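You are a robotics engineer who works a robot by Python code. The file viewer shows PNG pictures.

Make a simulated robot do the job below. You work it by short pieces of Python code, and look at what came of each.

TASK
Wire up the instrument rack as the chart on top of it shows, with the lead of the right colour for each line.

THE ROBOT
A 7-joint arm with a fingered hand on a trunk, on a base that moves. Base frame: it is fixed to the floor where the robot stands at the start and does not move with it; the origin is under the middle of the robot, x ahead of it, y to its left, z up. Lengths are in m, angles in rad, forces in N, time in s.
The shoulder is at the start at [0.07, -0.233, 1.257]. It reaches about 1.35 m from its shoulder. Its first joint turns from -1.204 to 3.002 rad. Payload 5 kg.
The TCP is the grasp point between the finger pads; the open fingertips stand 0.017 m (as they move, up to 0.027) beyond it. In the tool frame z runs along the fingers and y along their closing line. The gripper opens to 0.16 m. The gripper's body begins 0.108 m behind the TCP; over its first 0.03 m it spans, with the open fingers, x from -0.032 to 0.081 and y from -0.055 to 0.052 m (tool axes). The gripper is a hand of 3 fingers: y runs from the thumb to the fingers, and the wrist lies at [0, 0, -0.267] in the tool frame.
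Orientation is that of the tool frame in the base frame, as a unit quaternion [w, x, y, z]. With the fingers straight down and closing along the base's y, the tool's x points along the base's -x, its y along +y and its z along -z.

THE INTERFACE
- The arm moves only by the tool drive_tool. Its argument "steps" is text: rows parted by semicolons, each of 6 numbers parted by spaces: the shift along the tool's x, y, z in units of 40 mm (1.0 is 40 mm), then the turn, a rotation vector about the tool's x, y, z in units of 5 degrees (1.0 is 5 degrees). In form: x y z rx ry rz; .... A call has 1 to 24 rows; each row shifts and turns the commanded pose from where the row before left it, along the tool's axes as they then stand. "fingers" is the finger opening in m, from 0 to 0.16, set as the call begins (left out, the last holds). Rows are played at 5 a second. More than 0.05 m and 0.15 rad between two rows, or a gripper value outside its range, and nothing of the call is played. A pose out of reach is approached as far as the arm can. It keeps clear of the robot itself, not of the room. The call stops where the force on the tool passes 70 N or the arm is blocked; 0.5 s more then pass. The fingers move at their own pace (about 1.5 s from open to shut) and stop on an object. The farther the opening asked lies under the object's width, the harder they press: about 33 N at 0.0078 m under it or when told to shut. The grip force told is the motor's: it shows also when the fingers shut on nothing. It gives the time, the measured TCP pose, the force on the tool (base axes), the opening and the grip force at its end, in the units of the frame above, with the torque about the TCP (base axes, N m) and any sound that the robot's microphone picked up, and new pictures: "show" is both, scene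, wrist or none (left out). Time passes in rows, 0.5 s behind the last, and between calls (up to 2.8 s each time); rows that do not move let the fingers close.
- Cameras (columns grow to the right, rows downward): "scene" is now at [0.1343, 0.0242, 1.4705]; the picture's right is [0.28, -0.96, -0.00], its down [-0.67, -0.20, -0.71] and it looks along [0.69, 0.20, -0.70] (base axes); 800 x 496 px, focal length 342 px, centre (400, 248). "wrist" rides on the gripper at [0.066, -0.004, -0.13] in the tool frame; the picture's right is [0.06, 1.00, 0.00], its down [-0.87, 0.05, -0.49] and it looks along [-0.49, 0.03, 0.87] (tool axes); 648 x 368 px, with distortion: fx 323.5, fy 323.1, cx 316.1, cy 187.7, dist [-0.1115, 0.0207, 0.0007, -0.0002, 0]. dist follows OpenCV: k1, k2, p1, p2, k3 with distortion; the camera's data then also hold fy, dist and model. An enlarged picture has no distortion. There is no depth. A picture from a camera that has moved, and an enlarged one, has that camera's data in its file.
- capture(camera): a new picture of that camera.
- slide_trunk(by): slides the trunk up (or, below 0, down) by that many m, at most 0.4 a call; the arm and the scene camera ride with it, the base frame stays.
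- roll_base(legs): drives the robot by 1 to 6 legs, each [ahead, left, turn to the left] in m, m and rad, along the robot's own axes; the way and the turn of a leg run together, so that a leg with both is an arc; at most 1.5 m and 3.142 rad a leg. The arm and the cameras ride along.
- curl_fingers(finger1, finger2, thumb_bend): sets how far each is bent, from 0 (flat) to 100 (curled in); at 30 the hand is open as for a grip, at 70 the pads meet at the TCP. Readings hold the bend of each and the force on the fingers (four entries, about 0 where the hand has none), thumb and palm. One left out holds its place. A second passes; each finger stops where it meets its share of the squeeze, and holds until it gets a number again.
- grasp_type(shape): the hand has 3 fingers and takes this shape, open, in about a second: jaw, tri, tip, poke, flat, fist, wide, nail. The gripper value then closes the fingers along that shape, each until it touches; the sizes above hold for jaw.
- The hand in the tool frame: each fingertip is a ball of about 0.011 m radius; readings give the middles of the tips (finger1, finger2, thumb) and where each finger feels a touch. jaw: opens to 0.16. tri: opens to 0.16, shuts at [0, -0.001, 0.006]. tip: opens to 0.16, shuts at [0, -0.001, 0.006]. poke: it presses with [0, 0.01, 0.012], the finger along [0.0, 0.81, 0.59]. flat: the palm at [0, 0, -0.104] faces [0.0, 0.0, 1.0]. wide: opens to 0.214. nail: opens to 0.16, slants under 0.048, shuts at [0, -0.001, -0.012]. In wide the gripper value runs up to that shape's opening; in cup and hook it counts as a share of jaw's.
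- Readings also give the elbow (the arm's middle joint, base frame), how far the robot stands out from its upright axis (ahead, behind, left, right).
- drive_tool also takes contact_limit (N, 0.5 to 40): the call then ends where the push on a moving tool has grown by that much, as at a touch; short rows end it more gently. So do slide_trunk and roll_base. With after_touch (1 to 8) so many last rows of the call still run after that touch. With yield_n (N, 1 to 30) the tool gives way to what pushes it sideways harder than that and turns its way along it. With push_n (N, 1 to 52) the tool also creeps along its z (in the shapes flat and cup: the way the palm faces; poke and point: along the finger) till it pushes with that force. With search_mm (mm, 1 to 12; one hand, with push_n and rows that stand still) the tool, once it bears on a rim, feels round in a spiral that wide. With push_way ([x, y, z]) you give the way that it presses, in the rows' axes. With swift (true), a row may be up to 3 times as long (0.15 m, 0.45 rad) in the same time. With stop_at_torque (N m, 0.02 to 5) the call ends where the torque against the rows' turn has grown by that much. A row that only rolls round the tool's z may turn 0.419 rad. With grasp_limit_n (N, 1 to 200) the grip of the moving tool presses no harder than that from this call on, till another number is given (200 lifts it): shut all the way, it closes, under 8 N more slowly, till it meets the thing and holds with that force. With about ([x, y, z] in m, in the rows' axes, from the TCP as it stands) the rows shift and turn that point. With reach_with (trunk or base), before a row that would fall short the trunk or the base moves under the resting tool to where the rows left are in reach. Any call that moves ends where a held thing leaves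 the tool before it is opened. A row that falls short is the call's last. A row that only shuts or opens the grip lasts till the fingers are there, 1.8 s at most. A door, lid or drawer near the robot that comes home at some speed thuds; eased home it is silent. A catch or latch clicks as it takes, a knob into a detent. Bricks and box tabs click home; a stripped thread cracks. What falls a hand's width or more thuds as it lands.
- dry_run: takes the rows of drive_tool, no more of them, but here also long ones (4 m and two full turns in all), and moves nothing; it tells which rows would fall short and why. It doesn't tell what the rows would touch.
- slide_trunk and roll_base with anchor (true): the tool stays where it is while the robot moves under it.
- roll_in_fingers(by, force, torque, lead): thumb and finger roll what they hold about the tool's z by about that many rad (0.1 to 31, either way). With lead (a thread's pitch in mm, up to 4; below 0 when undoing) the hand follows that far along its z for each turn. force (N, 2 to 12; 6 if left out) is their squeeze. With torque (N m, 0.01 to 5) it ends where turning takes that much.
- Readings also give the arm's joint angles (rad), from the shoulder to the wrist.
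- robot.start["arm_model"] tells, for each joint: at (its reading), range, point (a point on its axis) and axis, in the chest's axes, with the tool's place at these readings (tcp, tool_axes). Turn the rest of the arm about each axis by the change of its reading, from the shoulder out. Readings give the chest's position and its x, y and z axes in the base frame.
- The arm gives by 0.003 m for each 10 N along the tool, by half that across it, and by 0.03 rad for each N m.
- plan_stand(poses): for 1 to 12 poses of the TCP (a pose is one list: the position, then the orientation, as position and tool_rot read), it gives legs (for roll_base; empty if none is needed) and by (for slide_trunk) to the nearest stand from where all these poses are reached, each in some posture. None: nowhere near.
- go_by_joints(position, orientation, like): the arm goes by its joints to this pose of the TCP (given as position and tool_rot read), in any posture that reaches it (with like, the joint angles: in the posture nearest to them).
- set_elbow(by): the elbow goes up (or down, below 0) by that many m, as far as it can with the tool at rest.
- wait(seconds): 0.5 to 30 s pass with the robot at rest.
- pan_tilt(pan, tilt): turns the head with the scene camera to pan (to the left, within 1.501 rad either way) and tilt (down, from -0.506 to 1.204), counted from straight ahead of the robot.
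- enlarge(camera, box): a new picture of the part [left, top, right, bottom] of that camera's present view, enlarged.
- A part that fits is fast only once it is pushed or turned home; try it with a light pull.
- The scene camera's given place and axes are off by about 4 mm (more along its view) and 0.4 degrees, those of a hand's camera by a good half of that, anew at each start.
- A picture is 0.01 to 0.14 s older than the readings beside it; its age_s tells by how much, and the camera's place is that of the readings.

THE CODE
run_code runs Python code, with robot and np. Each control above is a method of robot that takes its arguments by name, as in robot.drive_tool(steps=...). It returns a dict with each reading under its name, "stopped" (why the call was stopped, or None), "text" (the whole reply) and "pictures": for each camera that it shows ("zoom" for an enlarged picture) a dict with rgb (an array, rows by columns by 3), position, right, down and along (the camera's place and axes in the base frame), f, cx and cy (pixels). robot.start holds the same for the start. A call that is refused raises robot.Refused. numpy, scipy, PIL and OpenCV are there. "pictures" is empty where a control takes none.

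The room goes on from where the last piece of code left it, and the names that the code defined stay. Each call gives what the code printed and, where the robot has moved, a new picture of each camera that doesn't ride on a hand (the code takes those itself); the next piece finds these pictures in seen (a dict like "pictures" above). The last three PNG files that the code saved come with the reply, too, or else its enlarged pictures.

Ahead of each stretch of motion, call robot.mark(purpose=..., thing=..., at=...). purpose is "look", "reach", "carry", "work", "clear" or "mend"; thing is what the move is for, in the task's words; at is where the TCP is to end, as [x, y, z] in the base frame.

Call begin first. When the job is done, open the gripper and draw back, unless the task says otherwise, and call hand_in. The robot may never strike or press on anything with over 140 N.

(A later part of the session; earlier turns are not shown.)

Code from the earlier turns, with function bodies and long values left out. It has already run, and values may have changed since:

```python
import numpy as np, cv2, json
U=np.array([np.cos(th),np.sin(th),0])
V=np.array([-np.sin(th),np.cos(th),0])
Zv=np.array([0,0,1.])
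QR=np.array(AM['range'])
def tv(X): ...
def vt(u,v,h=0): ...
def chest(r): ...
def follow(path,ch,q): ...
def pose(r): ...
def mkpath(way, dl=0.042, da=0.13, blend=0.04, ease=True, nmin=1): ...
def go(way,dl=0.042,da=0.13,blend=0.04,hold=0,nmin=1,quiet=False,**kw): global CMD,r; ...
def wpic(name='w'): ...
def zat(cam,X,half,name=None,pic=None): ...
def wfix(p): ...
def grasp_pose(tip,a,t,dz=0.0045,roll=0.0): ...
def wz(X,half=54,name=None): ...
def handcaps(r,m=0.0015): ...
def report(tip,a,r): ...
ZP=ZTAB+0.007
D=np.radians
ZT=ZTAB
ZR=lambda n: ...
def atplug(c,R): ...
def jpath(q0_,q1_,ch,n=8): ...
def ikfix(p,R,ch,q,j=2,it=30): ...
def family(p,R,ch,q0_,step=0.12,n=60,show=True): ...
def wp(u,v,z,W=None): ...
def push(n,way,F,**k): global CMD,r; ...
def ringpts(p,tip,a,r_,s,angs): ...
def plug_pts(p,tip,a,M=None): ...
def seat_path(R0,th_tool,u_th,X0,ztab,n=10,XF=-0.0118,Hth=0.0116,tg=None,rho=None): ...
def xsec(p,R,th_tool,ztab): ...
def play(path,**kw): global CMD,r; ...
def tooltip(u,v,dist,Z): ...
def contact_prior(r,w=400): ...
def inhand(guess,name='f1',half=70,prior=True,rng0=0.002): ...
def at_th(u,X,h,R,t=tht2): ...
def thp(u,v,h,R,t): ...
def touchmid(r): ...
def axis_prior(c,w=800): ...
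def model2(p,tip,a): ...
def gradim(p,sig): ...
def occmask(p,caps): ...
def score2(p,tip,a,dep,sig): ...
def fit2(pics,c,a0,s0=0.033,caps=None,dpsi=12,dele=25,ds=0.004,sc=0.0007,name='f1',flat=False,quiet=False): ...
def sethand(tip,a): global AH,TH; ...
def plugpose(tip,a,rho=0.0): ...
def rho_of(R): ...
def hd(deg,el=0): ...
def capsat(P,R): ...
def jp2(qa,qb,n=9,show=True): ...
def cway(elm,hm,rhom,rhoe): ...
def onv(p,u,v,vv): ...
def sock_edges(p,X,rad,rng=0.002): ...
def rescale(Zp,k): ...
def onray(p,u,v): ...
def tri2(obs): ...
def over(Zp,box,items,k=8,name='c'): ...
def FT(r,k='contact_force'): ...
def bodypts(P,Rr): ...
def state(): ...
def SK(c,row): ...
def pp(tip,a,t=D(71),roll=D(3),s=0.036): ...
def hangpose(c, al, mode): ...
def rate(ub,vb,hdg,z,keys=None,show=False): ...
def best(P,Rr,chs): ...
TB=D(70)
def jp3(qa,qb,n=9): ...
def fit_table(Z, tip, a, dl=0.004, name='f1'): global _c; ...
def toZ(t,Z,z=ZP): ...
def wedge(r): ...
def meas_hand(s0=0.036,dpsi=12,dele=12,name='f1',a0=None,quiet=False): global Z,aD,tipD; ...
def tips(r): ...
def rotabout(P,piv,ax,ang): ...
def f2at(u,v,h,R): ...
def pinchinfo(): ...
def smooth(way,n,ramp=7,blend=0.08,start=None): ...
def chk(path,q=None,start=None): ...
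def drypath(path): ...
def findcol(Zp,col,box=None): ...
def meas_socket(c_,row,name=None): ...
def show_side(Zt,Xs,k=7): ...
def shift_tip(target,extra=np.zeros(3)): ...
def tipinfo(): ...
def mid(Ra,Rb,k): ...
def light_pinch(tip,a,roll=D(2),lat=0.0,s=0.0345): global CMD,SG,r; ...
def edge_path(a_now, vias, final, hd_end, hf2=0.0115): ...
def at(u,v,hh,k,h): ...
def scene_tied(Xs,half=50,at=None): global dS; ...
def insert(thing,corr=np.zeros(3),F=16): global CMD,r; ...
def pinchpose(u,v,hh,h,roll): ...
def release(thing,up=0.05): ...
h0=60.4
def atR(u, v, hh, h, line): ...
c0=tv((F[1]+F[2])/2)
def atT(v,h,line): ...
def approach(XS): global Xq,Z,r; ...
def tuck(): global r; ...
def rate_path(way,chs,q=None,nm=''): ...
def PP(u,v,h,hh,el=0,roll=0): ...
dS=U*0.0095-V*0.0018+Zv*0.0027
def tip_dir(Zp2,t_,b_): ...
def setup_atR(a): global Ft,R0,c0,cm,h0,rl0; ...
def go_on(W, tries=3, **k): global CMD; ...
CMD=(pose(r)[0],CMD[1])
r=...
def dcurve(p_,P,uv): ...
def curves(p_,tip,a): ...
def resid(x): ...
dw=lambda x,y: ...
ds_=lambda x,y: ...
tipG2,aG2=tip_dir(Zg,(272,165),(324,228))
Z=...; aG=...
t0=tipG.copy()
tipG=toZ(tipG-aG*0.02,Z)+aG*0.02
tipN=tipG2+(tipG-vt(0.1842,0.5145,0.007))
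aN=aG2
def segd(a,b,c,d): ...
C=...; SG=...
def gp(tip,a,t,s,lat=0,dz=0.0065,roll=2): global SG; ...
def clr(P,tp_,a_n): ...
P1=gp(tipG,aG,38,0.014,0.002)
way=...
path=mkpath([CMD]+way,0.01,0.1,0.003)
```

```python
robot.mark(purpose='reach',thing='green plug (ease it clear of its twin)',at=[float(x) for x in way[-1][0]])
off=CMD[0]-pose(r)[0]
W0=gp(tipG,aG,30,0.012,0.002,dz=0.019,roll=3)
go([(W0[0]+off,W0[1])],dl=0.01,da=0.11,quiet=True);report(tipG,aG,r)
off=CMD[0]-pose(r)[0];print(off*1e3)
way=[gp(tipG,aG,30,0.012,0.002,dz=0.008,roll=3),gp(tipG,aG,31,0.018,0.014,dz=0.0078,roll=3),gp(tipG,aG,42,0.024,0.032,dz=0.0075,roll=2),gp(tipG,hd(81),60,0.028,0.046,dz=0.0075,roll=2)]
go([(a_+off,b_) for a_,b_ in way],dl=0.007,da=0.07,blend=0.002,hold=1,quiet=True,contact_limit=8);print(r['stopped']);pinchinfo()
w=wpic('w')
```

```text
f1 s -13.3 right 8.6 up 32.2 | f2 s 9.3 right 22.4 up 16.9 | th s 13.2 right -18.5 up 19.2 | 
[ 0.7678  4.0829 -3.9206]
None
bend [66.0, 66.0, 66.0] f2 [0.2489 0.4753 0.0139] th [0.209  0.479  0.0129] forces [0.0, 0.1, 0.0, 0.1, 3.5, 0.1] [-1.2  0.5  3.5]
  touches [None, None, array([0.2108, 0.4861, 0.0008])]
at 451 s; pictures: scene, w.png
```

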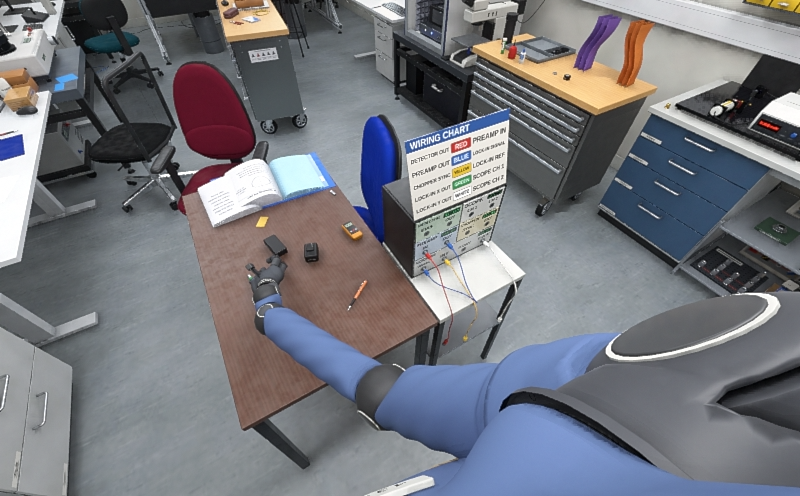

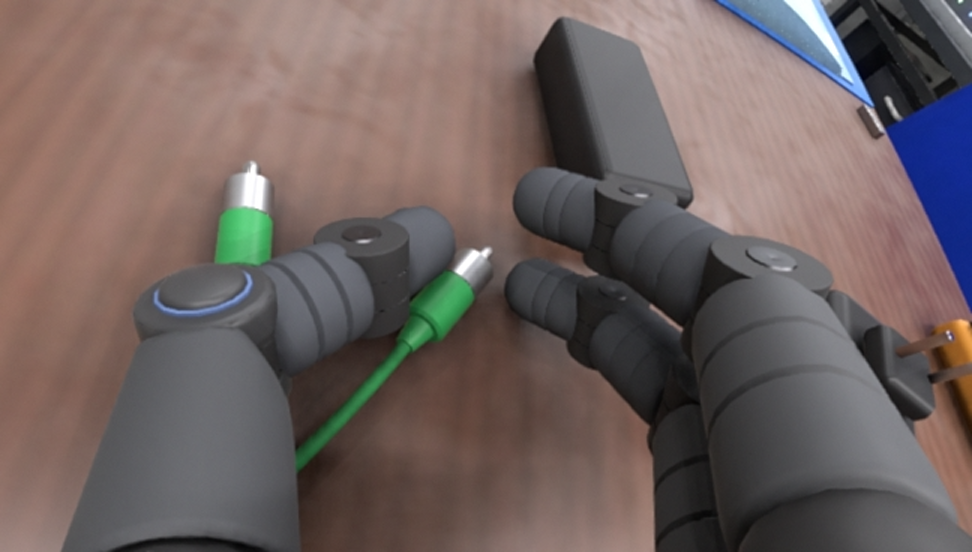

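```python
Wn=wfix(w)
A_,B_=wp(489,249,ZP),wp(432,322,ZP);print(tv(A_),tv(B_));a_=(A_-B_)/np.linalg.norm(A_-B_)
N1,N2=wp(253,163,ZP),wp(243,255,ZP);print('twin',tv(N1),tv(N2));tipN=N1;aN=(N1-N2)/np.linalg.norm(N1-N2)
Z=wz(A_-a_*0.02,70,'za');tipG,aG=fit_table(Z,A_,a_,dl=0.003);tipG=toZ(tipG-aG*0.02,Z)+aG*0.02;report(tipG,aG,r)
print('cord',[tv(wp(x,y,ZT+0.002)) for x,y in ((400,352),(350,410),(298,463))])
P=gp(tipG,aG,70,0.035,dz=0.005);print(clr(P,tipN,aN));print([(tv(a_).round(3),c_) for a_,b_,c_ in capsat(*P)]);chk([P])
```

```text
[0.2353 0.4922 0.007 ] [0.2196 0.4606 0.007 ]
twin [0.1564 0.4962 0.007 ] [0.1639 0.4652 0.007 ]
plug tip [0.7926 0.2936 0.7466] psi 40.4 el 0.0 n 40 med res px 0.55 
table fit [0.2351 0.4916 0.0071] head 61.1
f1 s -0.3 right 3.7 up 30.6 | f2 s 7.7 right 20.0 up 6.9 | th s 23.7 right -16.7 up 5.9 | 
cord [array([0.2128, 0.451 , 0.002 ]), array([0.2023, 0.4316, 0.002 ]), array([0.1925, 0.4159, 0.002 ])]
8:-7.7
[(array([0.229, 0.467, 0.038]), 0.0112), (array([0.239, 0.446, 0.052]), 0.0135), (array([0.236, 0.406, 0.073]), 0.016), (array([0.236, 0.453, 0.013]), 0.0112), (array([0.246, 0.432, 0.026]), 0.0135), (array([0.243, 0.392, 0.047]), 0.016), (array([0.2  , 0.47 , 0.011]), 0.0122), (array([0.18 , 0.459, 0.019]), 0.0135), (array([0.181, 0.456, 0.014]), 0.0135), (array([0.142, 0.429, 0.02 ]), 0.018)]
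  max err 0.0031 min marg 0.00 end q [ 0.67 -0.4  -0.12  0.25  0.86  0.21  1.44]
at 451 s; pictures: za.png, f1.png
```

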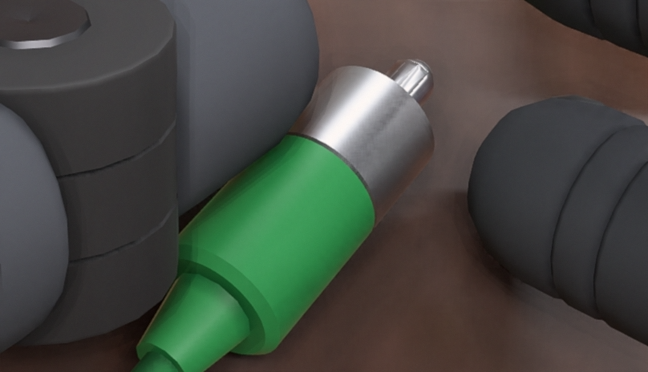

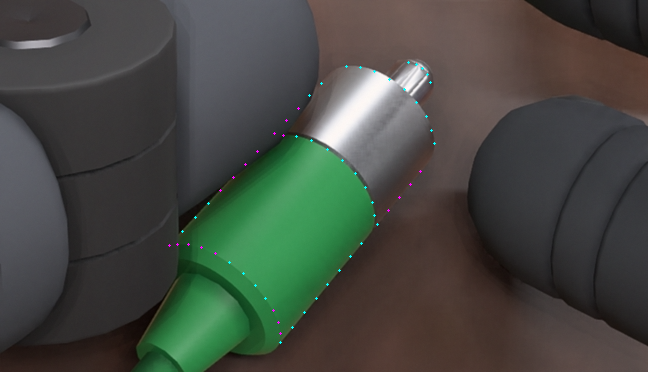

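```python
a80=hd(79);c_=vt(0.2105,0.460,0.007)+np.cross(a80,Zv)*0.0205
P=gp(c_+a80*0.035,a80,70,0.035,dz=0.0065,roll=2);off=CMD[0]-pose(r)[0];off[2]=-0.0035
print(clr(P,tipN,aN),tv(P[0]+P[1]@np.array(r['fingertips'][2])),tv(P[0]+P[1]@np.array(r['fingertips'][1])),off);chk([P])
go([(P[0]+off,P[1])],dl=0.006,da=0.05,hold=1,quiet=True,contact_limit=8);print(r['stopped']);pinchinfo()
w=wpic('w');F=tips(r);c=(F[1]+F[2])/2;c[2]=ZP
Z=wz(c+a80*0.012,70,'za');tipG,aG=fit_table(Z,c+hd(76)*0.033,hd(76),dl=0.004);tipG=toZ(tipG-aG*0.02,Z)+aG*0.02;report(tipG,aG,r)
```

```text
7:14.6 [0.2102 0.4593 0.0126] [0.2498 0.4537 0.0144] [ 0.0016  0.0051 -0.0035]
  max err 0.0000 min marg 0.25 end q [ 0.4  -0.15 -0.49  0.83  0.59 -0.12  1.41]
None
bend [66.0, 66.0, 67.0] f2 [0.2488 0.454  0.0139] th [0.2091 0.4593 0.0124] forces [0.0, 0.0, 0.0, 0.0, 0.0, 0.0] [0.6 0.3 0.1]
plug tip [0.7959 0.2841 0.7466] psi 41.6 el 0.0 n 47 med res px 0.62 
table fit [0.2415 0.4839 0.0071] head 62.3
f1 s 18.4 right 5.7 up 32.4 | f2 s 23.2 right 20.4 up 6.9 | th s 37.0 right -17.3 up 5.4 |
at 453 s; pictures: scene, w.png, za.png, f1.png
```

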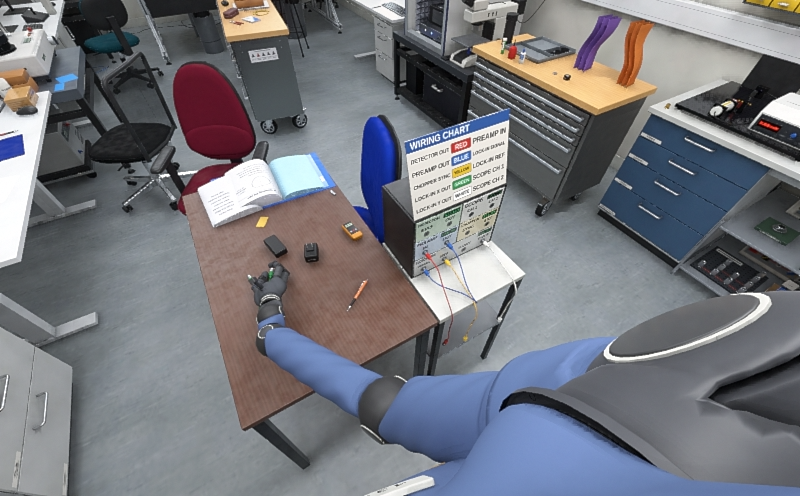

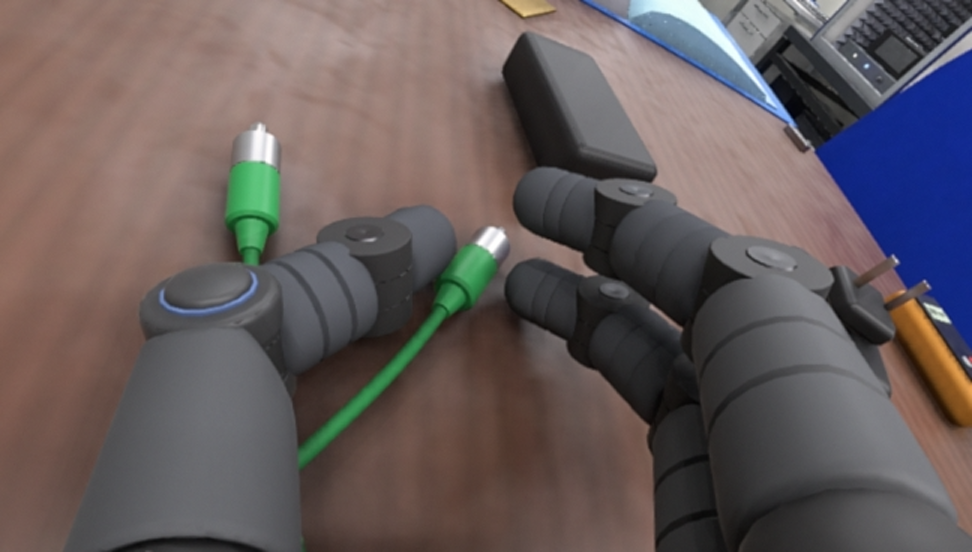

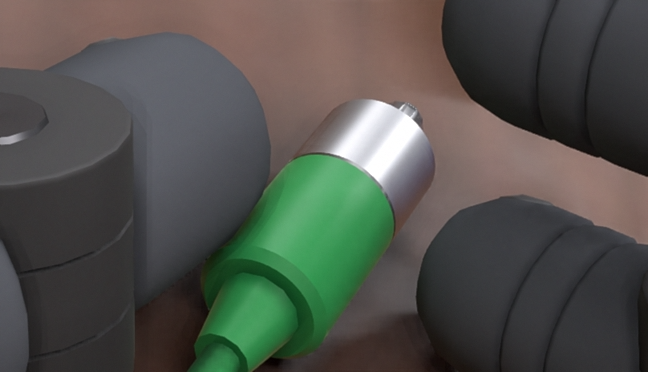

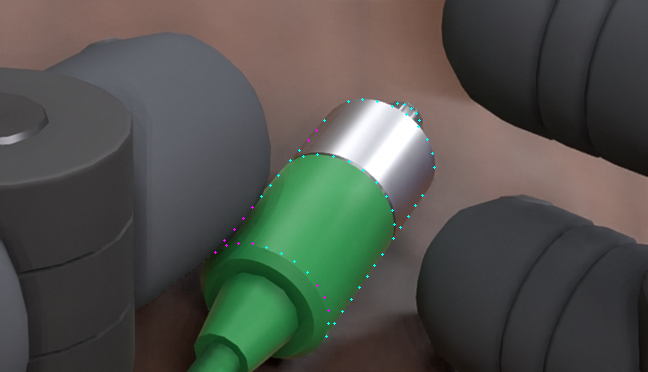

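```python
N1,N2=wp(259,126,ZP),wp(251,222,ZP);print('twin',tv(N1),tv(N2));tipN=N1;aN=(N1-N2)/np.linalg.norm(N1-N2)
c=tipG-aG*0.0335
for hh in (63,66,69):
  for t in (66,70):
    P=gp(c+hd(hh)*0.0335,hd(hh),t,0.0335,dz=0.0055,roll=2);print(hh,t,clr(P,tipN,aN));chk([P]);drypath([P])
```

```text
twin [0.1532 0.511  0.007 ] [0.1625 0.476  0.007 ]
63 66 7:14.4
  max err 0.0000 min marg 0.08 end q [ 0.55 -0.32 -0.39  0.53  0.85 -0.11  1.47]
  dry: every row is in reach
63 70 7:13.9
  max err 0.0000 min marg 0.06 end q [ 0.58 -0.34 -0.34  0.41  0.87  0.03  1.5 ]
  dry: every row is in reach
66 66 7:15.7
  max err 0.0000 min marg 0.12 end q [ 0.5  -0.28 -0.43  0.62  0.8  -0.15  1.44]
  dry: every row is in reach
66 70 7:15.3
  max err 0.0000 min marg 0.10 end q [ 0.52 -0.3  -0.41  0.54  0.82 -0.03  1.47]
  dry: every row is in reach
69 66 7:17.2
  max err 0.0000 min marg 0.15 end q [ 0.47 -0.25 -0.45  0.69  0.75 -0.17  1.42]
  dry: every row is in reach
69 70 7:16.8
  max err 0.0000 min marg 0.14 end q [ 0.48 -0.26 -0.44  0.62  0.78 -0.06  1.45]
  dry: every row is in reach
at 453 s; pictures: scene
```

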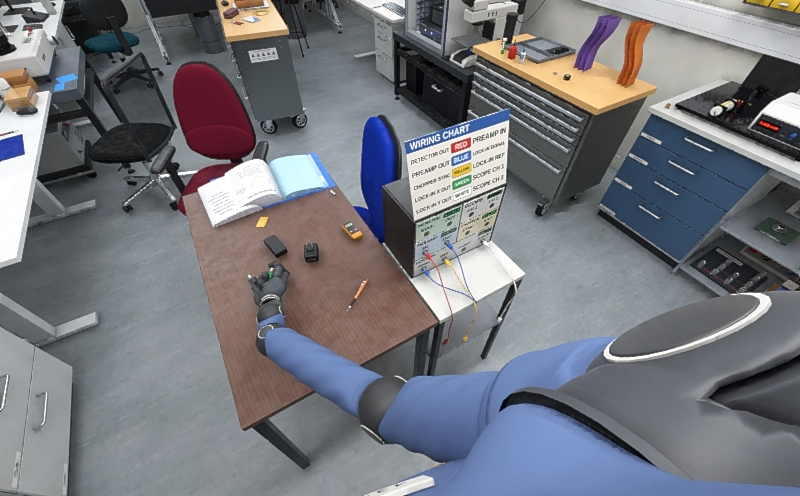

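```python
SG=0.0345;ah=hd(65);pg,Rg=grasp_pose(tipG-aG*SG+ah*SG+np.cross(ah,Zv)*0.001,ah,TB,dz=0.005,roll=D(2))
off=CMD[0]-pose(r)[0];print(off)
robot.mark(purpose='reach',thing='green plug',at=[float(x) for x in pg])
go([(pg+off+Zv*0.0015,Rg)],dl=0.006,da=0.06,quiet=True,grasp_limit_n=14);report(tipG,aG,r)
r=robot.drive_tool(steps=ZR(3),push_n=5,push_way=[float(x) for x in CMD[1].T@(-Zv)]);CMD=(pose(r)[0],CMD[1]);report(tipG,aG,r);print(FT(r),r['finger forces'])
Z=wz(tipG-aG*0.022,70,'za');tipG,aG=fit_table(Z,tipG,aG,dl=0.003);tipG=toZ(tipG-aG*0.02,Z)+aG*0.02;report(tipG,aG,r)
```

```text
[ 0.0025  0.0046 -0.0032]
f1 s 21.3 right 7.4 up 31.1 | f2 s 29.7 right 20.5 up 5.6 | th s 33.8 right -19.4 up 4.1 | 
f1 s 22.5 right 6.3 up 32.1 | f2 s 30.8 right 19.3 up 6.6 | th s 35.7 right -20.1 up 6.2 | 
[-0.7 -0.6  4. ] [0.0, 0.0, 0.1, 0.0, 3.5, 0.0]
plug tip [0.7953 0.2851 0.7476] psi 40.9 el 0.0 n 49 med res px 0.45 
table fit [0.2406 0.4846 0.0081] head 61.6
f1 s 23.7 right 7.4 up 32.1 | f2 s 31.9 right 20.5 up 6.6 | th s 37.2 right -18.8 up 6.2 |
at 457 s; pictures: scene, za.png, f1.png
```

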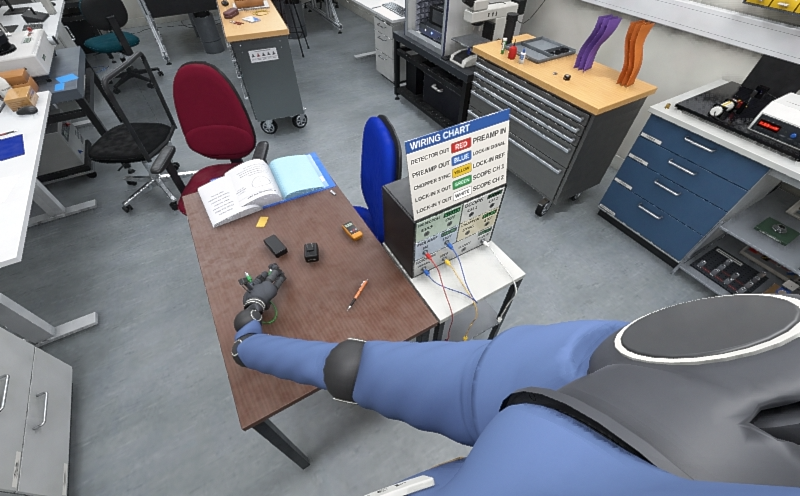

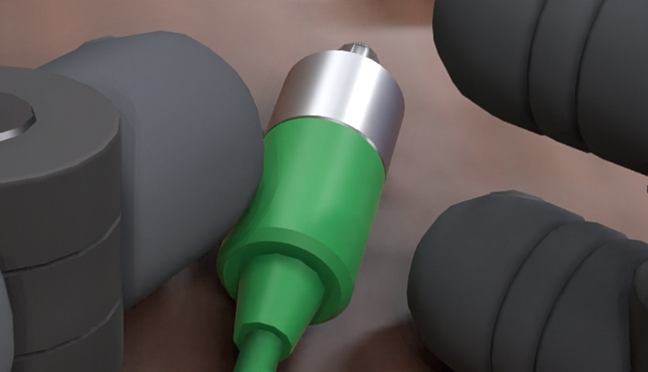

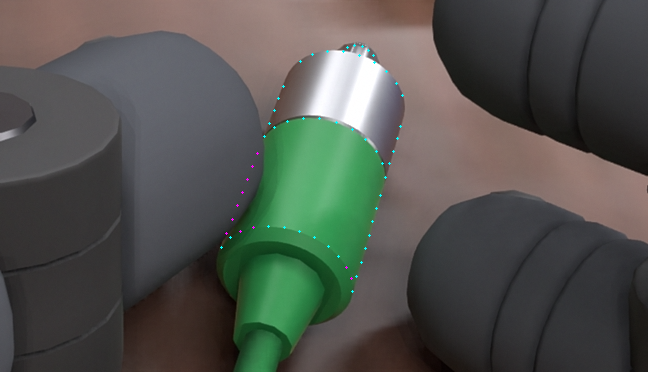

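```python
pinchinfo()
off=np.zeros(3)
go([(CMD[0]+aG*0.0025-Zv*0.0005,CMD[1])],quiet=True);report(tipG,aG,r)
r=robot.curl_fingers(finger2=69.5,thumb_bend=70);report(tipG,aG,r);pinchinfo()
Z=wz(tipG-aG*0.022,70,'za');tipG,aG=fit_table(Z,tipG,aG,dl=0.003);report(tipG,aG,r);w=wpic('w')
```

```text
bend [66.0, 66.0, 66.0] f2 [0.2443 0.4477 0.0136] th [0.2072 0.4618 0.0132] forces [0.0, 0.0, 0.1, 0.0, 3.5, 0.0] [-0.7 -0.6  4. ]
  touches [None, None, array([0.21  , 0.4687, 0.0011])]
f1 s 22.0 right 7.8 up 31.0 | f2 s 30.2 right 20.8 up 5.4 | th s 34.6 right -18.5 up 4.5 | 
f1 s 21.4 right 10.2 up 31.4 | f2 s 29.3 right 20.9 up 4.2 | th s 34.3 right -11.0 up 8.3 | 
bend [66.0, 68.0, 68.0] f2 [0.2459 0.4499 0.0112] th [0.2154 0.4606 0.0153] forces [0.0, 6.9, 0.0, 0.0, 1.1, 0.0] [ 2.3 -0.7  5.2]
  touches [None, array([0.2476, 0.4562, 0.0012]), array([0.2241, 0.4564, 0.0103])]
  wedge 53  touch dist 0.0252 tip dist 0.0326
plug tip [0.7985 0.2839 0.7465] psi 43.3 el 0.0 n 34 med res px 0.61 
table fit [0.244  0.4847 0.007 ] head 64.0
f1 s 22.2 right 6.5 up 31.3 | f2 s 30.4 right 16.9 up 4.1 | th s 34.2 right -15.2 up 8.3 |
at 460 s; pictures: scene, za.png, f1.png, w.png
```

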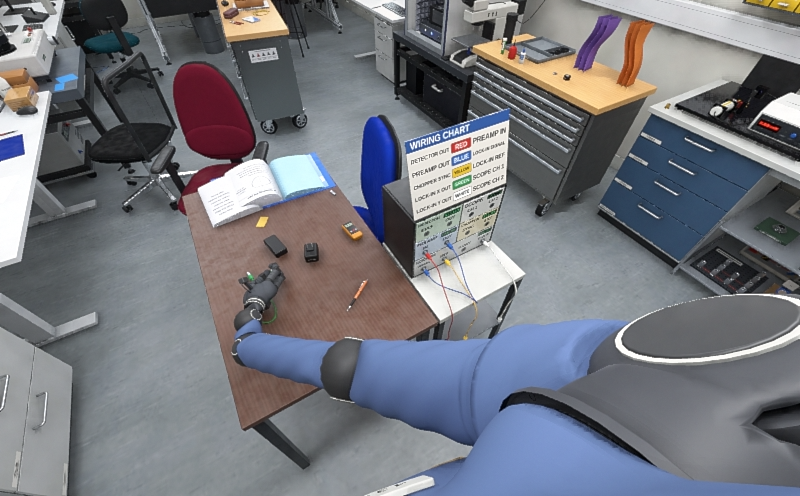

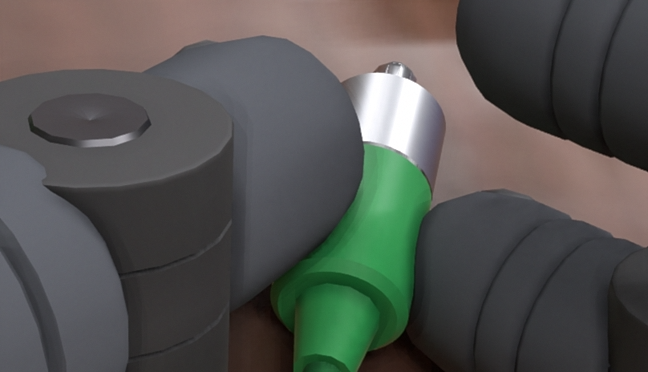

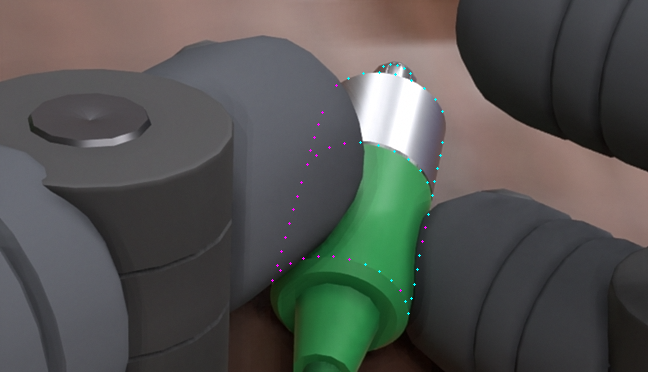

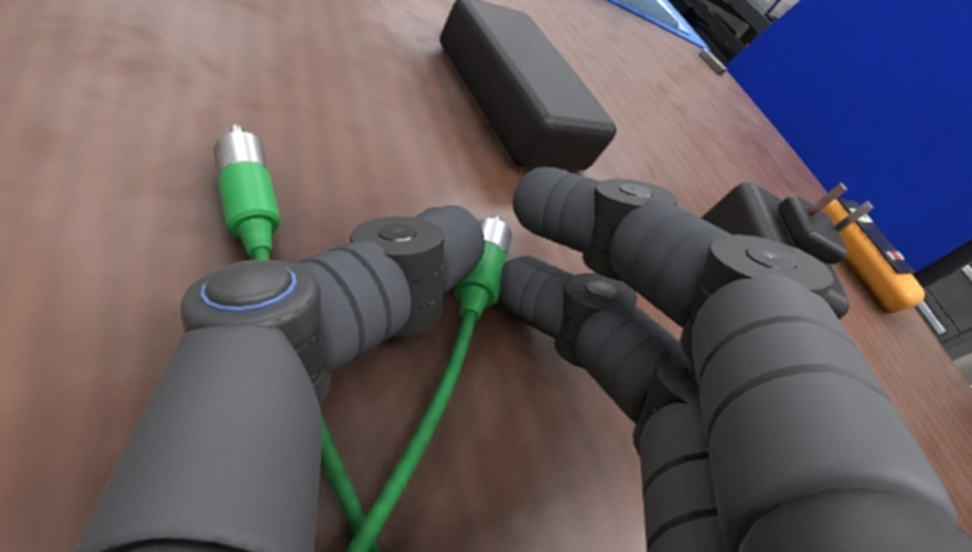

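```python
F=tips(r);P=rotabout(CMD,F[1]+(CMD[0]-pose(r)[0]),aG,D(-4.5))
print(tv(P[0]-(CMD[0]-pose(r)[0])+P[1]@np.array(r['fingertips'][2])),tv(CMD[0]-(CMD[0]-pose(r)[0])+CMD[1]@np.array(r['fingertips'][2])))
go([(P[0]+Zv*0.0003,P[1])],da=0.04,quiet=True);pinchinfo();report(tipG,aG,r)
```

```text
[0.2152 0.4607 0.0128] [0.2154 0.4606 0.0153]
bend [66.0, 68.0, 70.0] f2 [0.2414 0.45   0.0129] th [0.2141 0.4625 0.0139] forces [0.0, 6.7, 0.0, 0.0, 6.5, 0.0] [-2.  -0.1  7.4]
  touches [None, array([0.2341, 0.4535, 0.0093]), array([0.2221, 0.4588, 0.0113])]
  wedge 20  touch dist 0.0132 tip dist 0.0300
f1 s 23.9 right 0.5 up 32.2 | f2 s 32.3 right 12.8 up 5.9 | th s 33.0 right -17.1 up 6.9 |
at 461 s; pictures: scene
```

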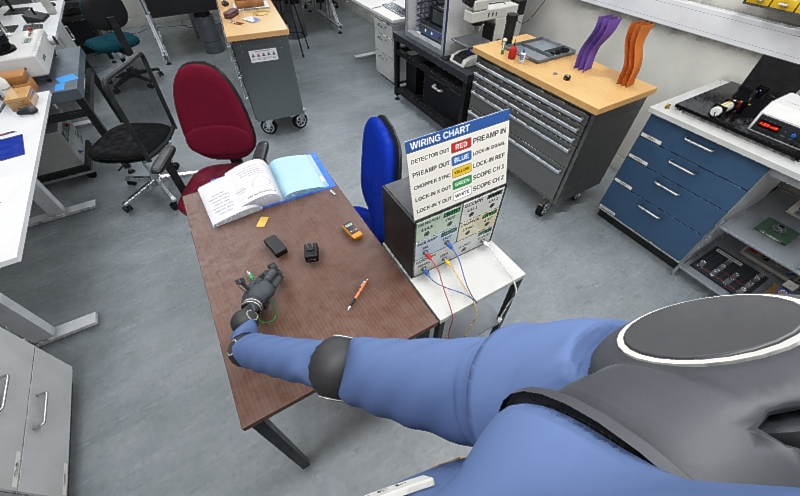

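```python
r=robot.drive_tool(steps=ZR(4),push_n=15,push_way=[float(x) for x in CMD[1].T@(-Zv)]);CMD=(pose(r)[0],CMD[1]);pinchinfo()
Z=wz(tipG-aG*0.022,70,'za');tipG,aG=fit_table(Z,tipG,aG,dl=0.004);report(tipG,aG,r)
```

```text
bend [66.0, 68.0, 68.0] f2 [0.2426 0.4508 0.0116] th [0.2142 0.4614 0.0135] forces [0.0, 8.4, 0.0, 0.1, 7.1, 0.0] [ 4.1 -3.6 20.8]
  touches [None, array([0.2428, 0.457 , 0.0034]), array([0.2213, 0.4592, 0.0094])]
  wedge 52  touch dist 0.0225 tip dist 0.0304
plug tip [0.7991 0.2865 0.7465] psi 43.2 el 0.0 n 30 med res px 0.69 
table fit [0.2437 0.4873 0.007 ] head 63.9
f1 s 23.1 right 4.0 up 30.9 | f2 s 33.3 right 15.1 up 4.5 | th s 36.2 right -15.1 up 6.5 |
at 463 s; pictures: scene, za.png, f1.png
```

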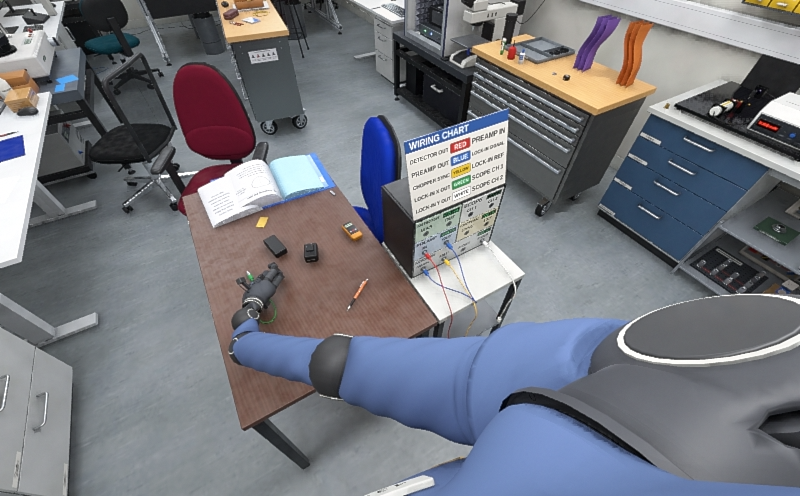

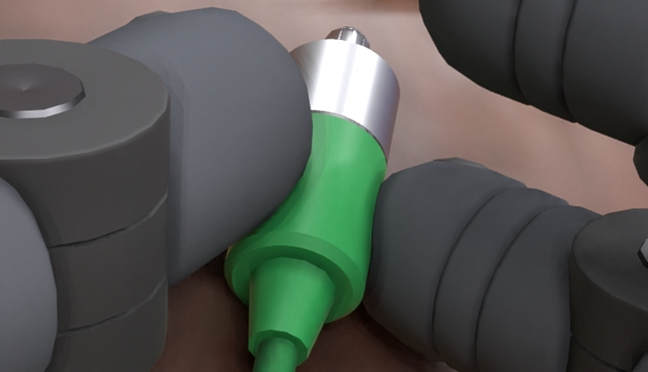

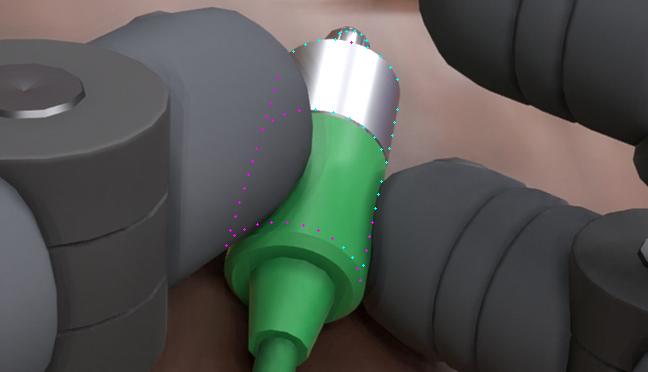

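```python
CMD=(pose(r)[0],CMD[1]);setup_atR(aG)
way=[atR(c0[0]-0.001,c0[1]-0.001,h0+1,0.022,-3),atR(0.19,0.43,95,0.03,-2),atR(0.11,0.35,135,0.028,-1),atR(0.095,0.2,165,0.02,0),atR(0.13,0.08,176,0.018,0),atR(0.17,-0.002,177,0.017,2)]
p1,m1=smooth(way,34,ramp=5,blend=0.03);print(m1);chk(p1)
if m1<1 and drypath(p1):
    robot.mark(purpose='carry',thing='green plug',at=[float(x) for x in way[-1][0]])
    play(p1[:17]);pinchinfo()
    if not r['stopped'] and r['finger forces'][1]>0.8:
        play(p1[17:]+[p1[-1]]);pinchinfo()
    w=wpic('w')
```

```text
line -3.7040252679152097 centre [0.2284 0.4561 0.0126] heading 63.89486878251829
0.5537633047688201
  max err 0.0000 min marg 0.15 end q [ 0.36  0.65 -1.13  1.53 -0.52  0.34  1.29]
  dry: every row is in reach
{'time': 467.3, 'stopped': None, 'position': [0.6304, 0.2042, 0.7672], 'tool_rot': [-0.372, 0.267, 0.772, 0.442], 'contact_force': [0.1, 1.0, 1.1], 'wrist_torque': [0.02, -0.02, -0.01], 'width': 0.0171, 'finger_force': 4.7, 'fingertips': [[0.0154, 0.0173, 0.006], [-0.0159, 0.0149, 0.0066], [0.0002, -0.0101, 0.0038]], 'finger forces': [0.1, 4.8, 0.0, 0.1, 4.5, 0.0], 'joint angles': [0.55, 0.325, -1.18, 1.143, 0.066, 0.014, 1.731], 'robot x, y, heading': [0.3857, -0.6676, 1.177], 'trunk travel left (down, up)': [-0.929, 0.011]}
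EXTRA {'touch': [None, [-0.0131, 0.0082, 0.0069], [-0.0069, -0.0034, 0.0066]], "joints allow a turn about the tool's z of": [2.094, -5.76]}
bend [66.0, 67.0, 70.0] f2 [0.1278 0.3678 0.0198] th [0.1071 0.3463 0.0217] forces [0.1, 4.8, 0.0, 0.1, 4.5, 0.0] [-0.3  1.   1.1]
  touches [None, array([0.1225, 0.3629, 0.0188]), array([0.113 , 0.3538, 0.0183])]
  wedge 15  touch dist 0.0132 tip dist 0.0299
{'time': 471.4, 'stopped': None, 'position': [0.5574, -0.1513, 0.7573], 'tool_rot': [-0.498, -0.063, 0.815, 0.29], 'contact_force': [-0.7, 1.2, 4.3], 'wrist_torque': [0.06, -0.01, 0.0], 'width': 0.0216, 'finger_force': 3.3, 'fingertips': [[0.0154, 0.0173, 0.006], [-0.0155, 0.0144, 0.0077], [-0.0005, -0.0154, 0.0062]], 'finger forces': [0.0, 4.1, 0.0, 0.0, 2.3, 0.1], 'joint angles': [0.557, 0.703, -1.491, 1.545, -0.227, 0.398, 1.449], 'robot x, y, heading': [0.3857, -0.6676, 1.177], 'trunk travel left (down, up)': [-0.929, 0.011]}
EXTRA {'touch': [None, [-0.0132, 0.0063, 0.0072], [-0.0057, -0.0073, 0.0079]], "joints allow a turn about the tool's z of": [2.094, -4.887]}
bend [66.0, 68.0, 70.0] f2 [0.1685 0.0134 0.0109] th [ 0.1685 -0.0198  0.0071] forces [0.0, 4.1, 0.0, 0.0, 2.3, 0.1] [-1.1  0.9  4.3]
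  touches [None, array([0.1691, 0.0053, 0.0085]), array([ 0.1676, -0.01  ,  0.0068])]
  wedge 9  touch dist 0.0155 tip dist 0.0334
at 472 s; pictures: scene, w.png
```

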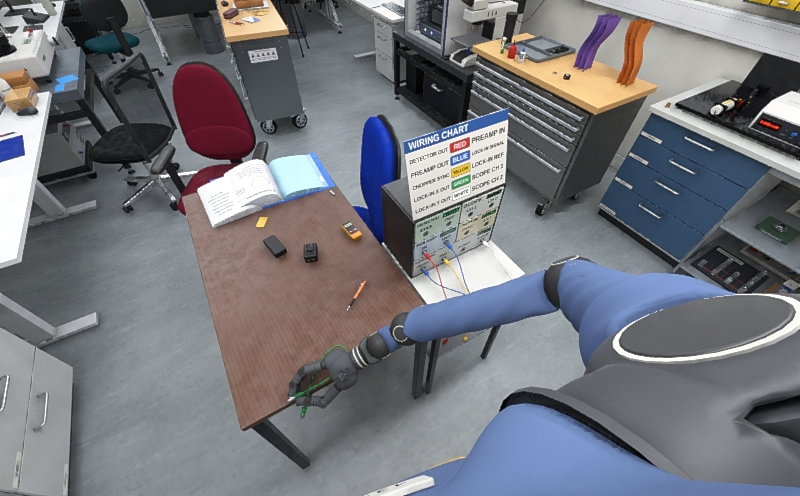

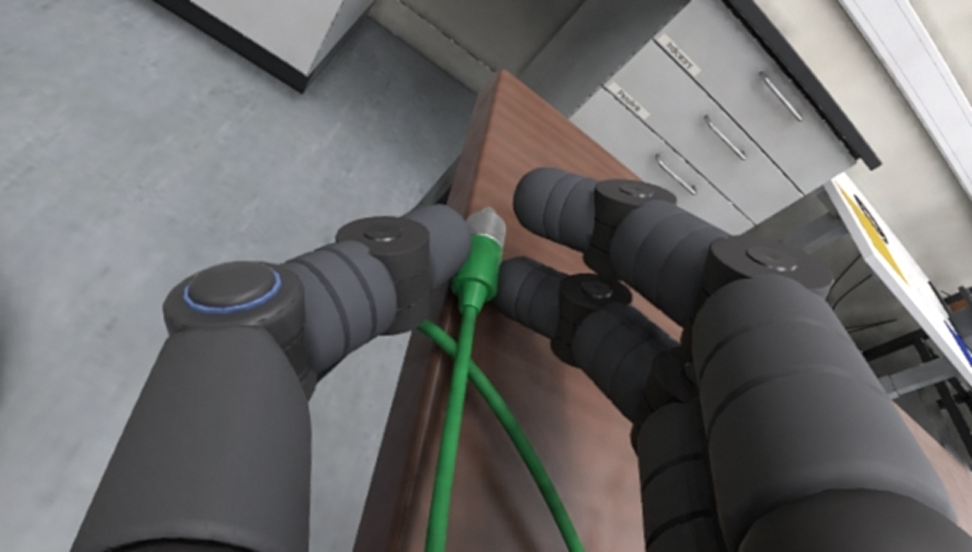

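```python
Zs=zat('scene',vt(0.22,0.02,-0.02)-dS,75,'zs')
c=touchmid(r);Z=wz(c+hd(177)*0.012,70,'za')
tipD,aD=fit2([Z],c,hd(177),s0=0.033,caps=handcaps(r,-0.002),dpsi=12,dele=14,ds=0.004,sc=0.001,name='f1');report(tipD,aD,r);print(CMD[0]-pose(r)[0])
```

```text
fit: tv [ 0.1387 -0.0009  0.0067] head 179.6 el 0.9 s 29.7 off 1.2 -1.4 n 41 res 0.60 sd deg [0.2 0.3]
f1 s 20.5 right 0.0 up 30.6 | f2 s 29.6 right 14.6 up 4.7 | th s 29.9 right -18.6 up 0.9 | 
[-0.0005  0.0009  0.0059]
at 474 s; pictures: zs.png, za.png, f1.png
```

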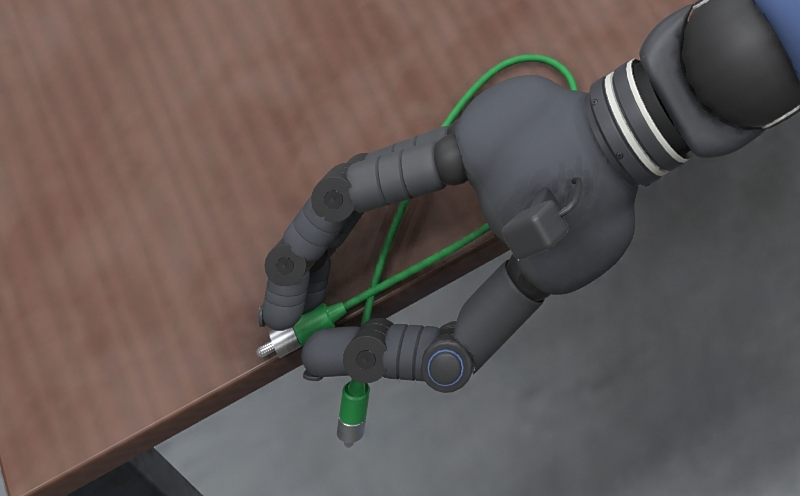

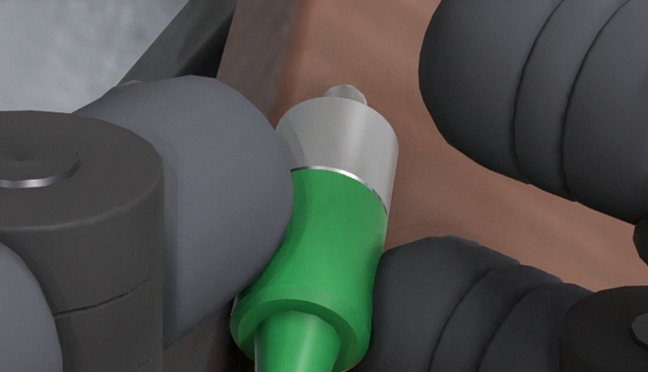

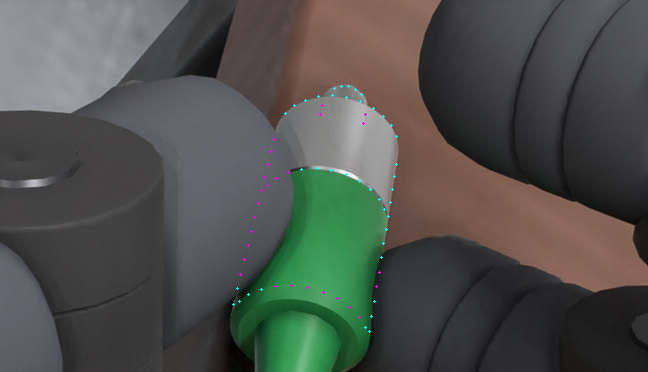

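```python
off=CMD[0]-pose(r)[0];F=tips(r)
P=rotabout(CMD,F[1]+off,aD,D(-5));print(tv(P[0]-off+P[1]@np.array(r['fingertips'][2])))
assert tv(P[0]-off+P[1]@np.array(r['fingertips'][2]))[2]<0.006
go_on([(P[0]-Zv*0.0005,P[1])],dl=0.003,da=0.04,blend=0,hold=1,contact_limit=14);pinchinfo()
if wedge(r)[0]<10:
    off=CMD[0]-pose(r)[0];F=tips(r);c=(F[1]+F[2])/2+off
    P2=rotabout(CMD,c,hd(177),D(8));P2=rotabout(P2,c,Zv,D(-5))
    go([(CMD[0]+Zv*0.016-V*0.001,CMD[1]),(P2[0]+Zv*0.04+V*0.012,P2[1])],dl=0.012,da=0.07,blend=0.005,quiet=True,grasp_limit_n=33);print(r['stopped']);pinchinfo()
    if wedge(r)[0]<10:
        r=robot.curl_fingers(finger2=80,thumb_bend=76);pinchinfo();print(r['fingertips'])
        meas_hand(a0=hd(174,2),s0=0.031,dpsi=14,dele=14)
```

```text
[ 0.1685 -0.0194  0.0043]
None
bend [66.0, 68.0, 69.0] f2 [0.1705 0.0116 0.0094] th [ 0.1705 -0.0204  0.0025] forces [0.1, 4.2, 0.1, 0.0, 2.1, 0.0] [0.  1.3 3.3]
  touches [None, array([0.1703, 0.0041, 0.0074]), array([ 0.1706, -0.0095,  0.0065])]
  wedge 3  touch dist 0.0136 tip dist 0.0327
None
bend [66.0, 66.0, 70.0] f2 [0.1696 0.0265 0.0491] th [ 0.1692 -0.0037  0.0486] forces [0.0, 9.2, 0.0, 0.1, 9.3, 0.0] [ 0.1 -0.2 -0.8]
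  touches [None, array([0.17  , 0.0197, 0.0484]), array([0.1692, 0.0065, 0.0483])]
  wedge 4  touch dist 0.0132 tip dist 0.0302
bend [66.0, 66.0, 70.0] f2 [0.1699 0.028  0.0483] th [ 0.1713 -0.0023  0.0495] forces [0.0, 14.9, 0.1, 0.0, 14.9, 0.0] [ 0.  -0.1 -0.3]
  touches [None, array([0.1717, 0.021 , 0.0492]), array([0.17  , 0.0056, 0.0493])]
  wedge 4  touch dist 0.0155 tip dist 0.0304
[[0.0154, 0.0173, 0.006], [-0.0153, 0.0179, 0.0078], [-0.0006, -0.008, 0.0019]]
fit: tv [0.1422 0.0087 0.0544] head -171.0 el 8.0 s 29.8 off -0.5 0.6 n 41 res 0.47 sd deg [0.2 0.3]
f1 s 16.0 right 1.2 up 21.4 | f2 s 31.0 right 14.7 up -1.9 | th s 27.4 right -15.4 up -1.1 | 
in hand mm [ 8.689   5.2509 28.9095] [ 0.5358 -0.0255  0.844 ] angle to z 32.4
half wedge 4 nail s 2.9
at 479 s; pictures: scene, za.png, f1.png
```

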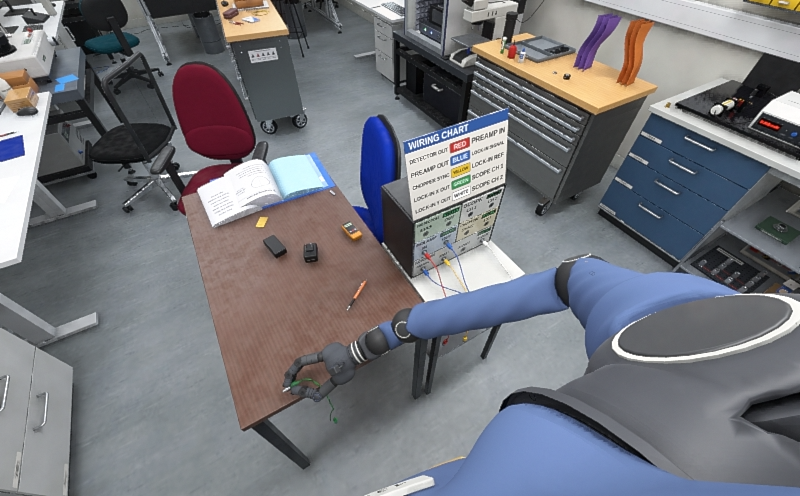

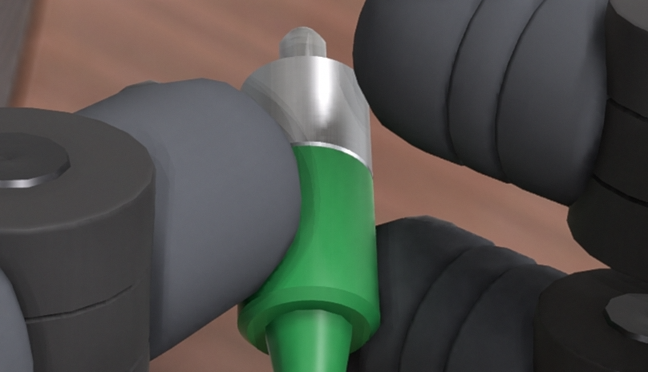

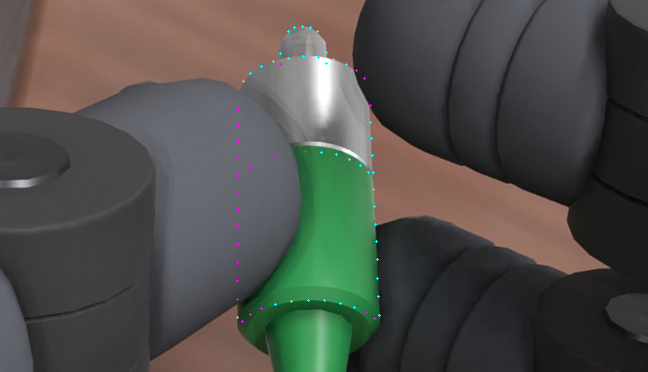

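```python
p,R=pose(r);rho0=rho_of(R);print(np.degrees(rho0),r['joint angles'])
L1=[plugpose(vt(0.17,0.0,0.2),hd(175,10),rho0*0.6),plugpose(vt(0.24,-0.03,0.36),hd(155,14),rho0*0.2),plugpose(vt(0.36,-0.04,0.40),hd(142,15),0)]
p1,m1=smooth(L1,24,ramp=6);print(m1);q1=chk(p1)
L2=[plugpose(vt(0.62,-0.04,0.38),hd(122,14),0),plugpose(vt(0.875,-0.03,0.30),hd(98,8),0)]
p2,m2=smooth(L2,24,ramp=7,start=p1[-1]);print(m2);q2=chk(p2,q1)
L3=[plugpose(vt(0.886,-0.01,0.15),hd(90,5),0),plugpose(SK(2,0)-V*0.05+Zv*0.002,hd(90,4),0)]
p3,m3=smooth(L3,18,ramp=6,start=p2[-1],blend=0.05);print(m3);q3=chk(p3,q2)
out=follow(p1+p2+p3,chest(r),np.array(r['joint angles']));print(np.array([q for q,e in out])[::5].round(2))
drypath(p1+p2+p3)
```

```text
-31.979366595560734 [0.541, 0.738, -1.449, 1.634, -0.201, 0.321, 1.555]
0.48110811016950555
  max err 0.0000 min marg 0.07 end q [-0.02  1.39 -0.82  2.45  0.13 -0.09  2.43]
0.5945763699164245
  max err 0.0000 min marg 0.07 end q [ 0.16  1.74 -1.43  2.01  0.83 -0.05  2.93]
0.5443350128113269
  max err 0.0000 min marg 0.07 end q [-0.26  0.98 -0.37  1.48  0.16 -0.02  2.61]
[[ 0.53  0.74 -1.41  1.65 -0.23  0.3   1.56]
 [ 0.43  0.81 -1.23  1.83 -0.3   0.17  1.7 ]
 [ 0.3   0.94 -1.04  2.1  -0.29 -0.01  1.98]
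 [ 0.15  1.11 -0.88  2.34 -0.17 -0.13  2.24]
 [-0.    1.34 -0.81  2.44  0.07 -0.1   2.4 ]
 [-0.02  1.41 -0.84  2.45  0.16 -0.08  2.43]
 [-0.1   1.59 -0.93  2.41  0.43  0.01  2.47]
 [-0.09  1.74 -1.12  2.29  0.73  0.08  2.61]
 [ 0.01  1.75 -1.29  2.13  0.84  0.03  2.8 ]
 [ 0.12  1.74 -1.4   2.02  0.84 -0.04  2.92]
 [ 0.19  1.7  -1.46  1.99  0.82 -0.07  2.92]
 [ 0.12  1.51 -1.37  1.83  0.8  -0.17  2.93]
 [-0.04  1.26 -0.97  1.59  0.53 -0.12  2.88]
 [-0.26  0.98 -0.37  1.48  0.16 -0.02  2.61]]
  dry: every row is in reach
at 482 s; pictures: scene
```

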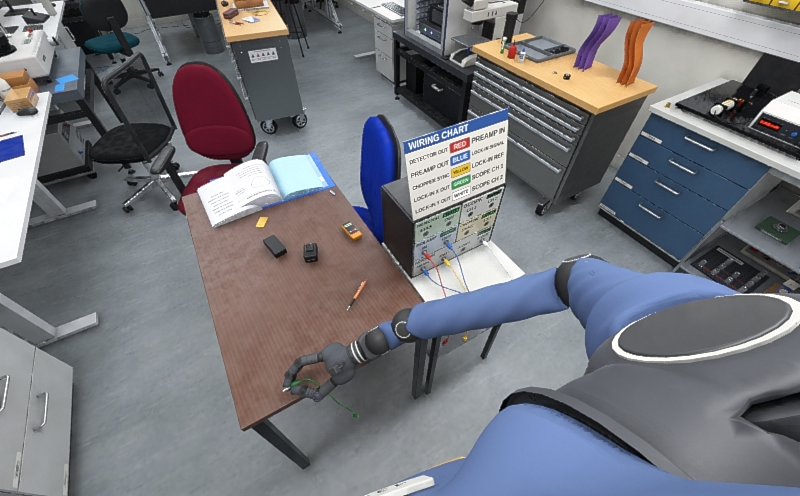

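```python
for (vv,hh) in ((0.08,0.52),(0.14,0.52),(0.0,0.28)):
    L1=[plugpose(vt(0.13,vv*0.3,0.22*hh/0.52),hd(175,10),rho0*0.6),plugpose(vt(0.15,vv*0.7,hh-0.06),hd(158,14),rho0*0.2),plugpose(vt(0.25,vv,hh),hd(146,15),0)]
    p1,m1=smooth(L1,24,ramp=6);print(m1);q1=chk(p1)
    L2=[plugpose(vt(0.6,min(vv,0.07),hh+0.02),hd(126,14),0),plugpose(vt(0.875,-0.005,hh-0.02),hd(100,8),0)]
    p2,m2=smooth(L2,24,ramp=6,start=p1[-1]);print(m2);q2=chk(p2,q1)
    L3=[plugpose(vt(0.886,-0.01,0.17),hd(90,5),0),plugpose(SK(2,0)-V*0.05+Zv*0.002,hd(90,4),0)]
    p3,m3=smooth(L3,22,ramp=7,start=p2[-1],blend=0.05);print(m3);q3=chk(p3,q2)
print(QR)
```

```text
0.5613345509193345
  max err 0.0000 min marg 0.09 end q [ 0.35  0.98 -0.55  2.42 -0.57 -0.3   2.8 ]
0.6847506757720956
  max err 0.0000 min marg 0.07 end q [-0.53  0.67  1.06  2.18 -1.11 -0.08  2.73]
0.6898174295519139
  max err 0.0000 min marg 0.27 end q [-0.13  0.26  0.67  1.44 -0.76 -0.25  1.79]
0.5728152385845701
  max err 0.0000 min marg 0.21 end q [ 0.36  0.82 -0.42  2.3  -0.75 -0.27  2.78]
0.6944433733325992
  max err 0.0000 min marg 0.14 end q [-0.53  0.67  1.06  2.18 -1.11 -0.08  2.73]
0.6898174295519139
  max err 0.0000 min marg 0.27 end q [-0.13  0.26  0.67  1.44 -0.76 -0.25  1.79]
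0.3474008369090247
  max err 0.0000 min marg 0.29 end q [-0.06  0.93 -0.69  2.22 -0.21 -0.13  2.23]
0.6729223849820416
  max err 0.0000 min marg 0.06 end q [-0.07  1.66 -1.18  1.91  0.81 -0.02  2.94]
0.3694642874845674
  max err 0.0000 min marg 0.07 end q [-0.32  0.81 -0.07  1.49 -0.07 -0.02  2.41]
[[-1.1519  2.9671]
 [-0.4014  2.5656]
 [-2.5656  2.5656]
 [ 0.0349  2.5133]
 [-1.4661  1.4661]
 [-2.0071  2.0071]
 [-3.002   3.002 ]]
at 482 s; pictures: none, as the robot has not moved
```

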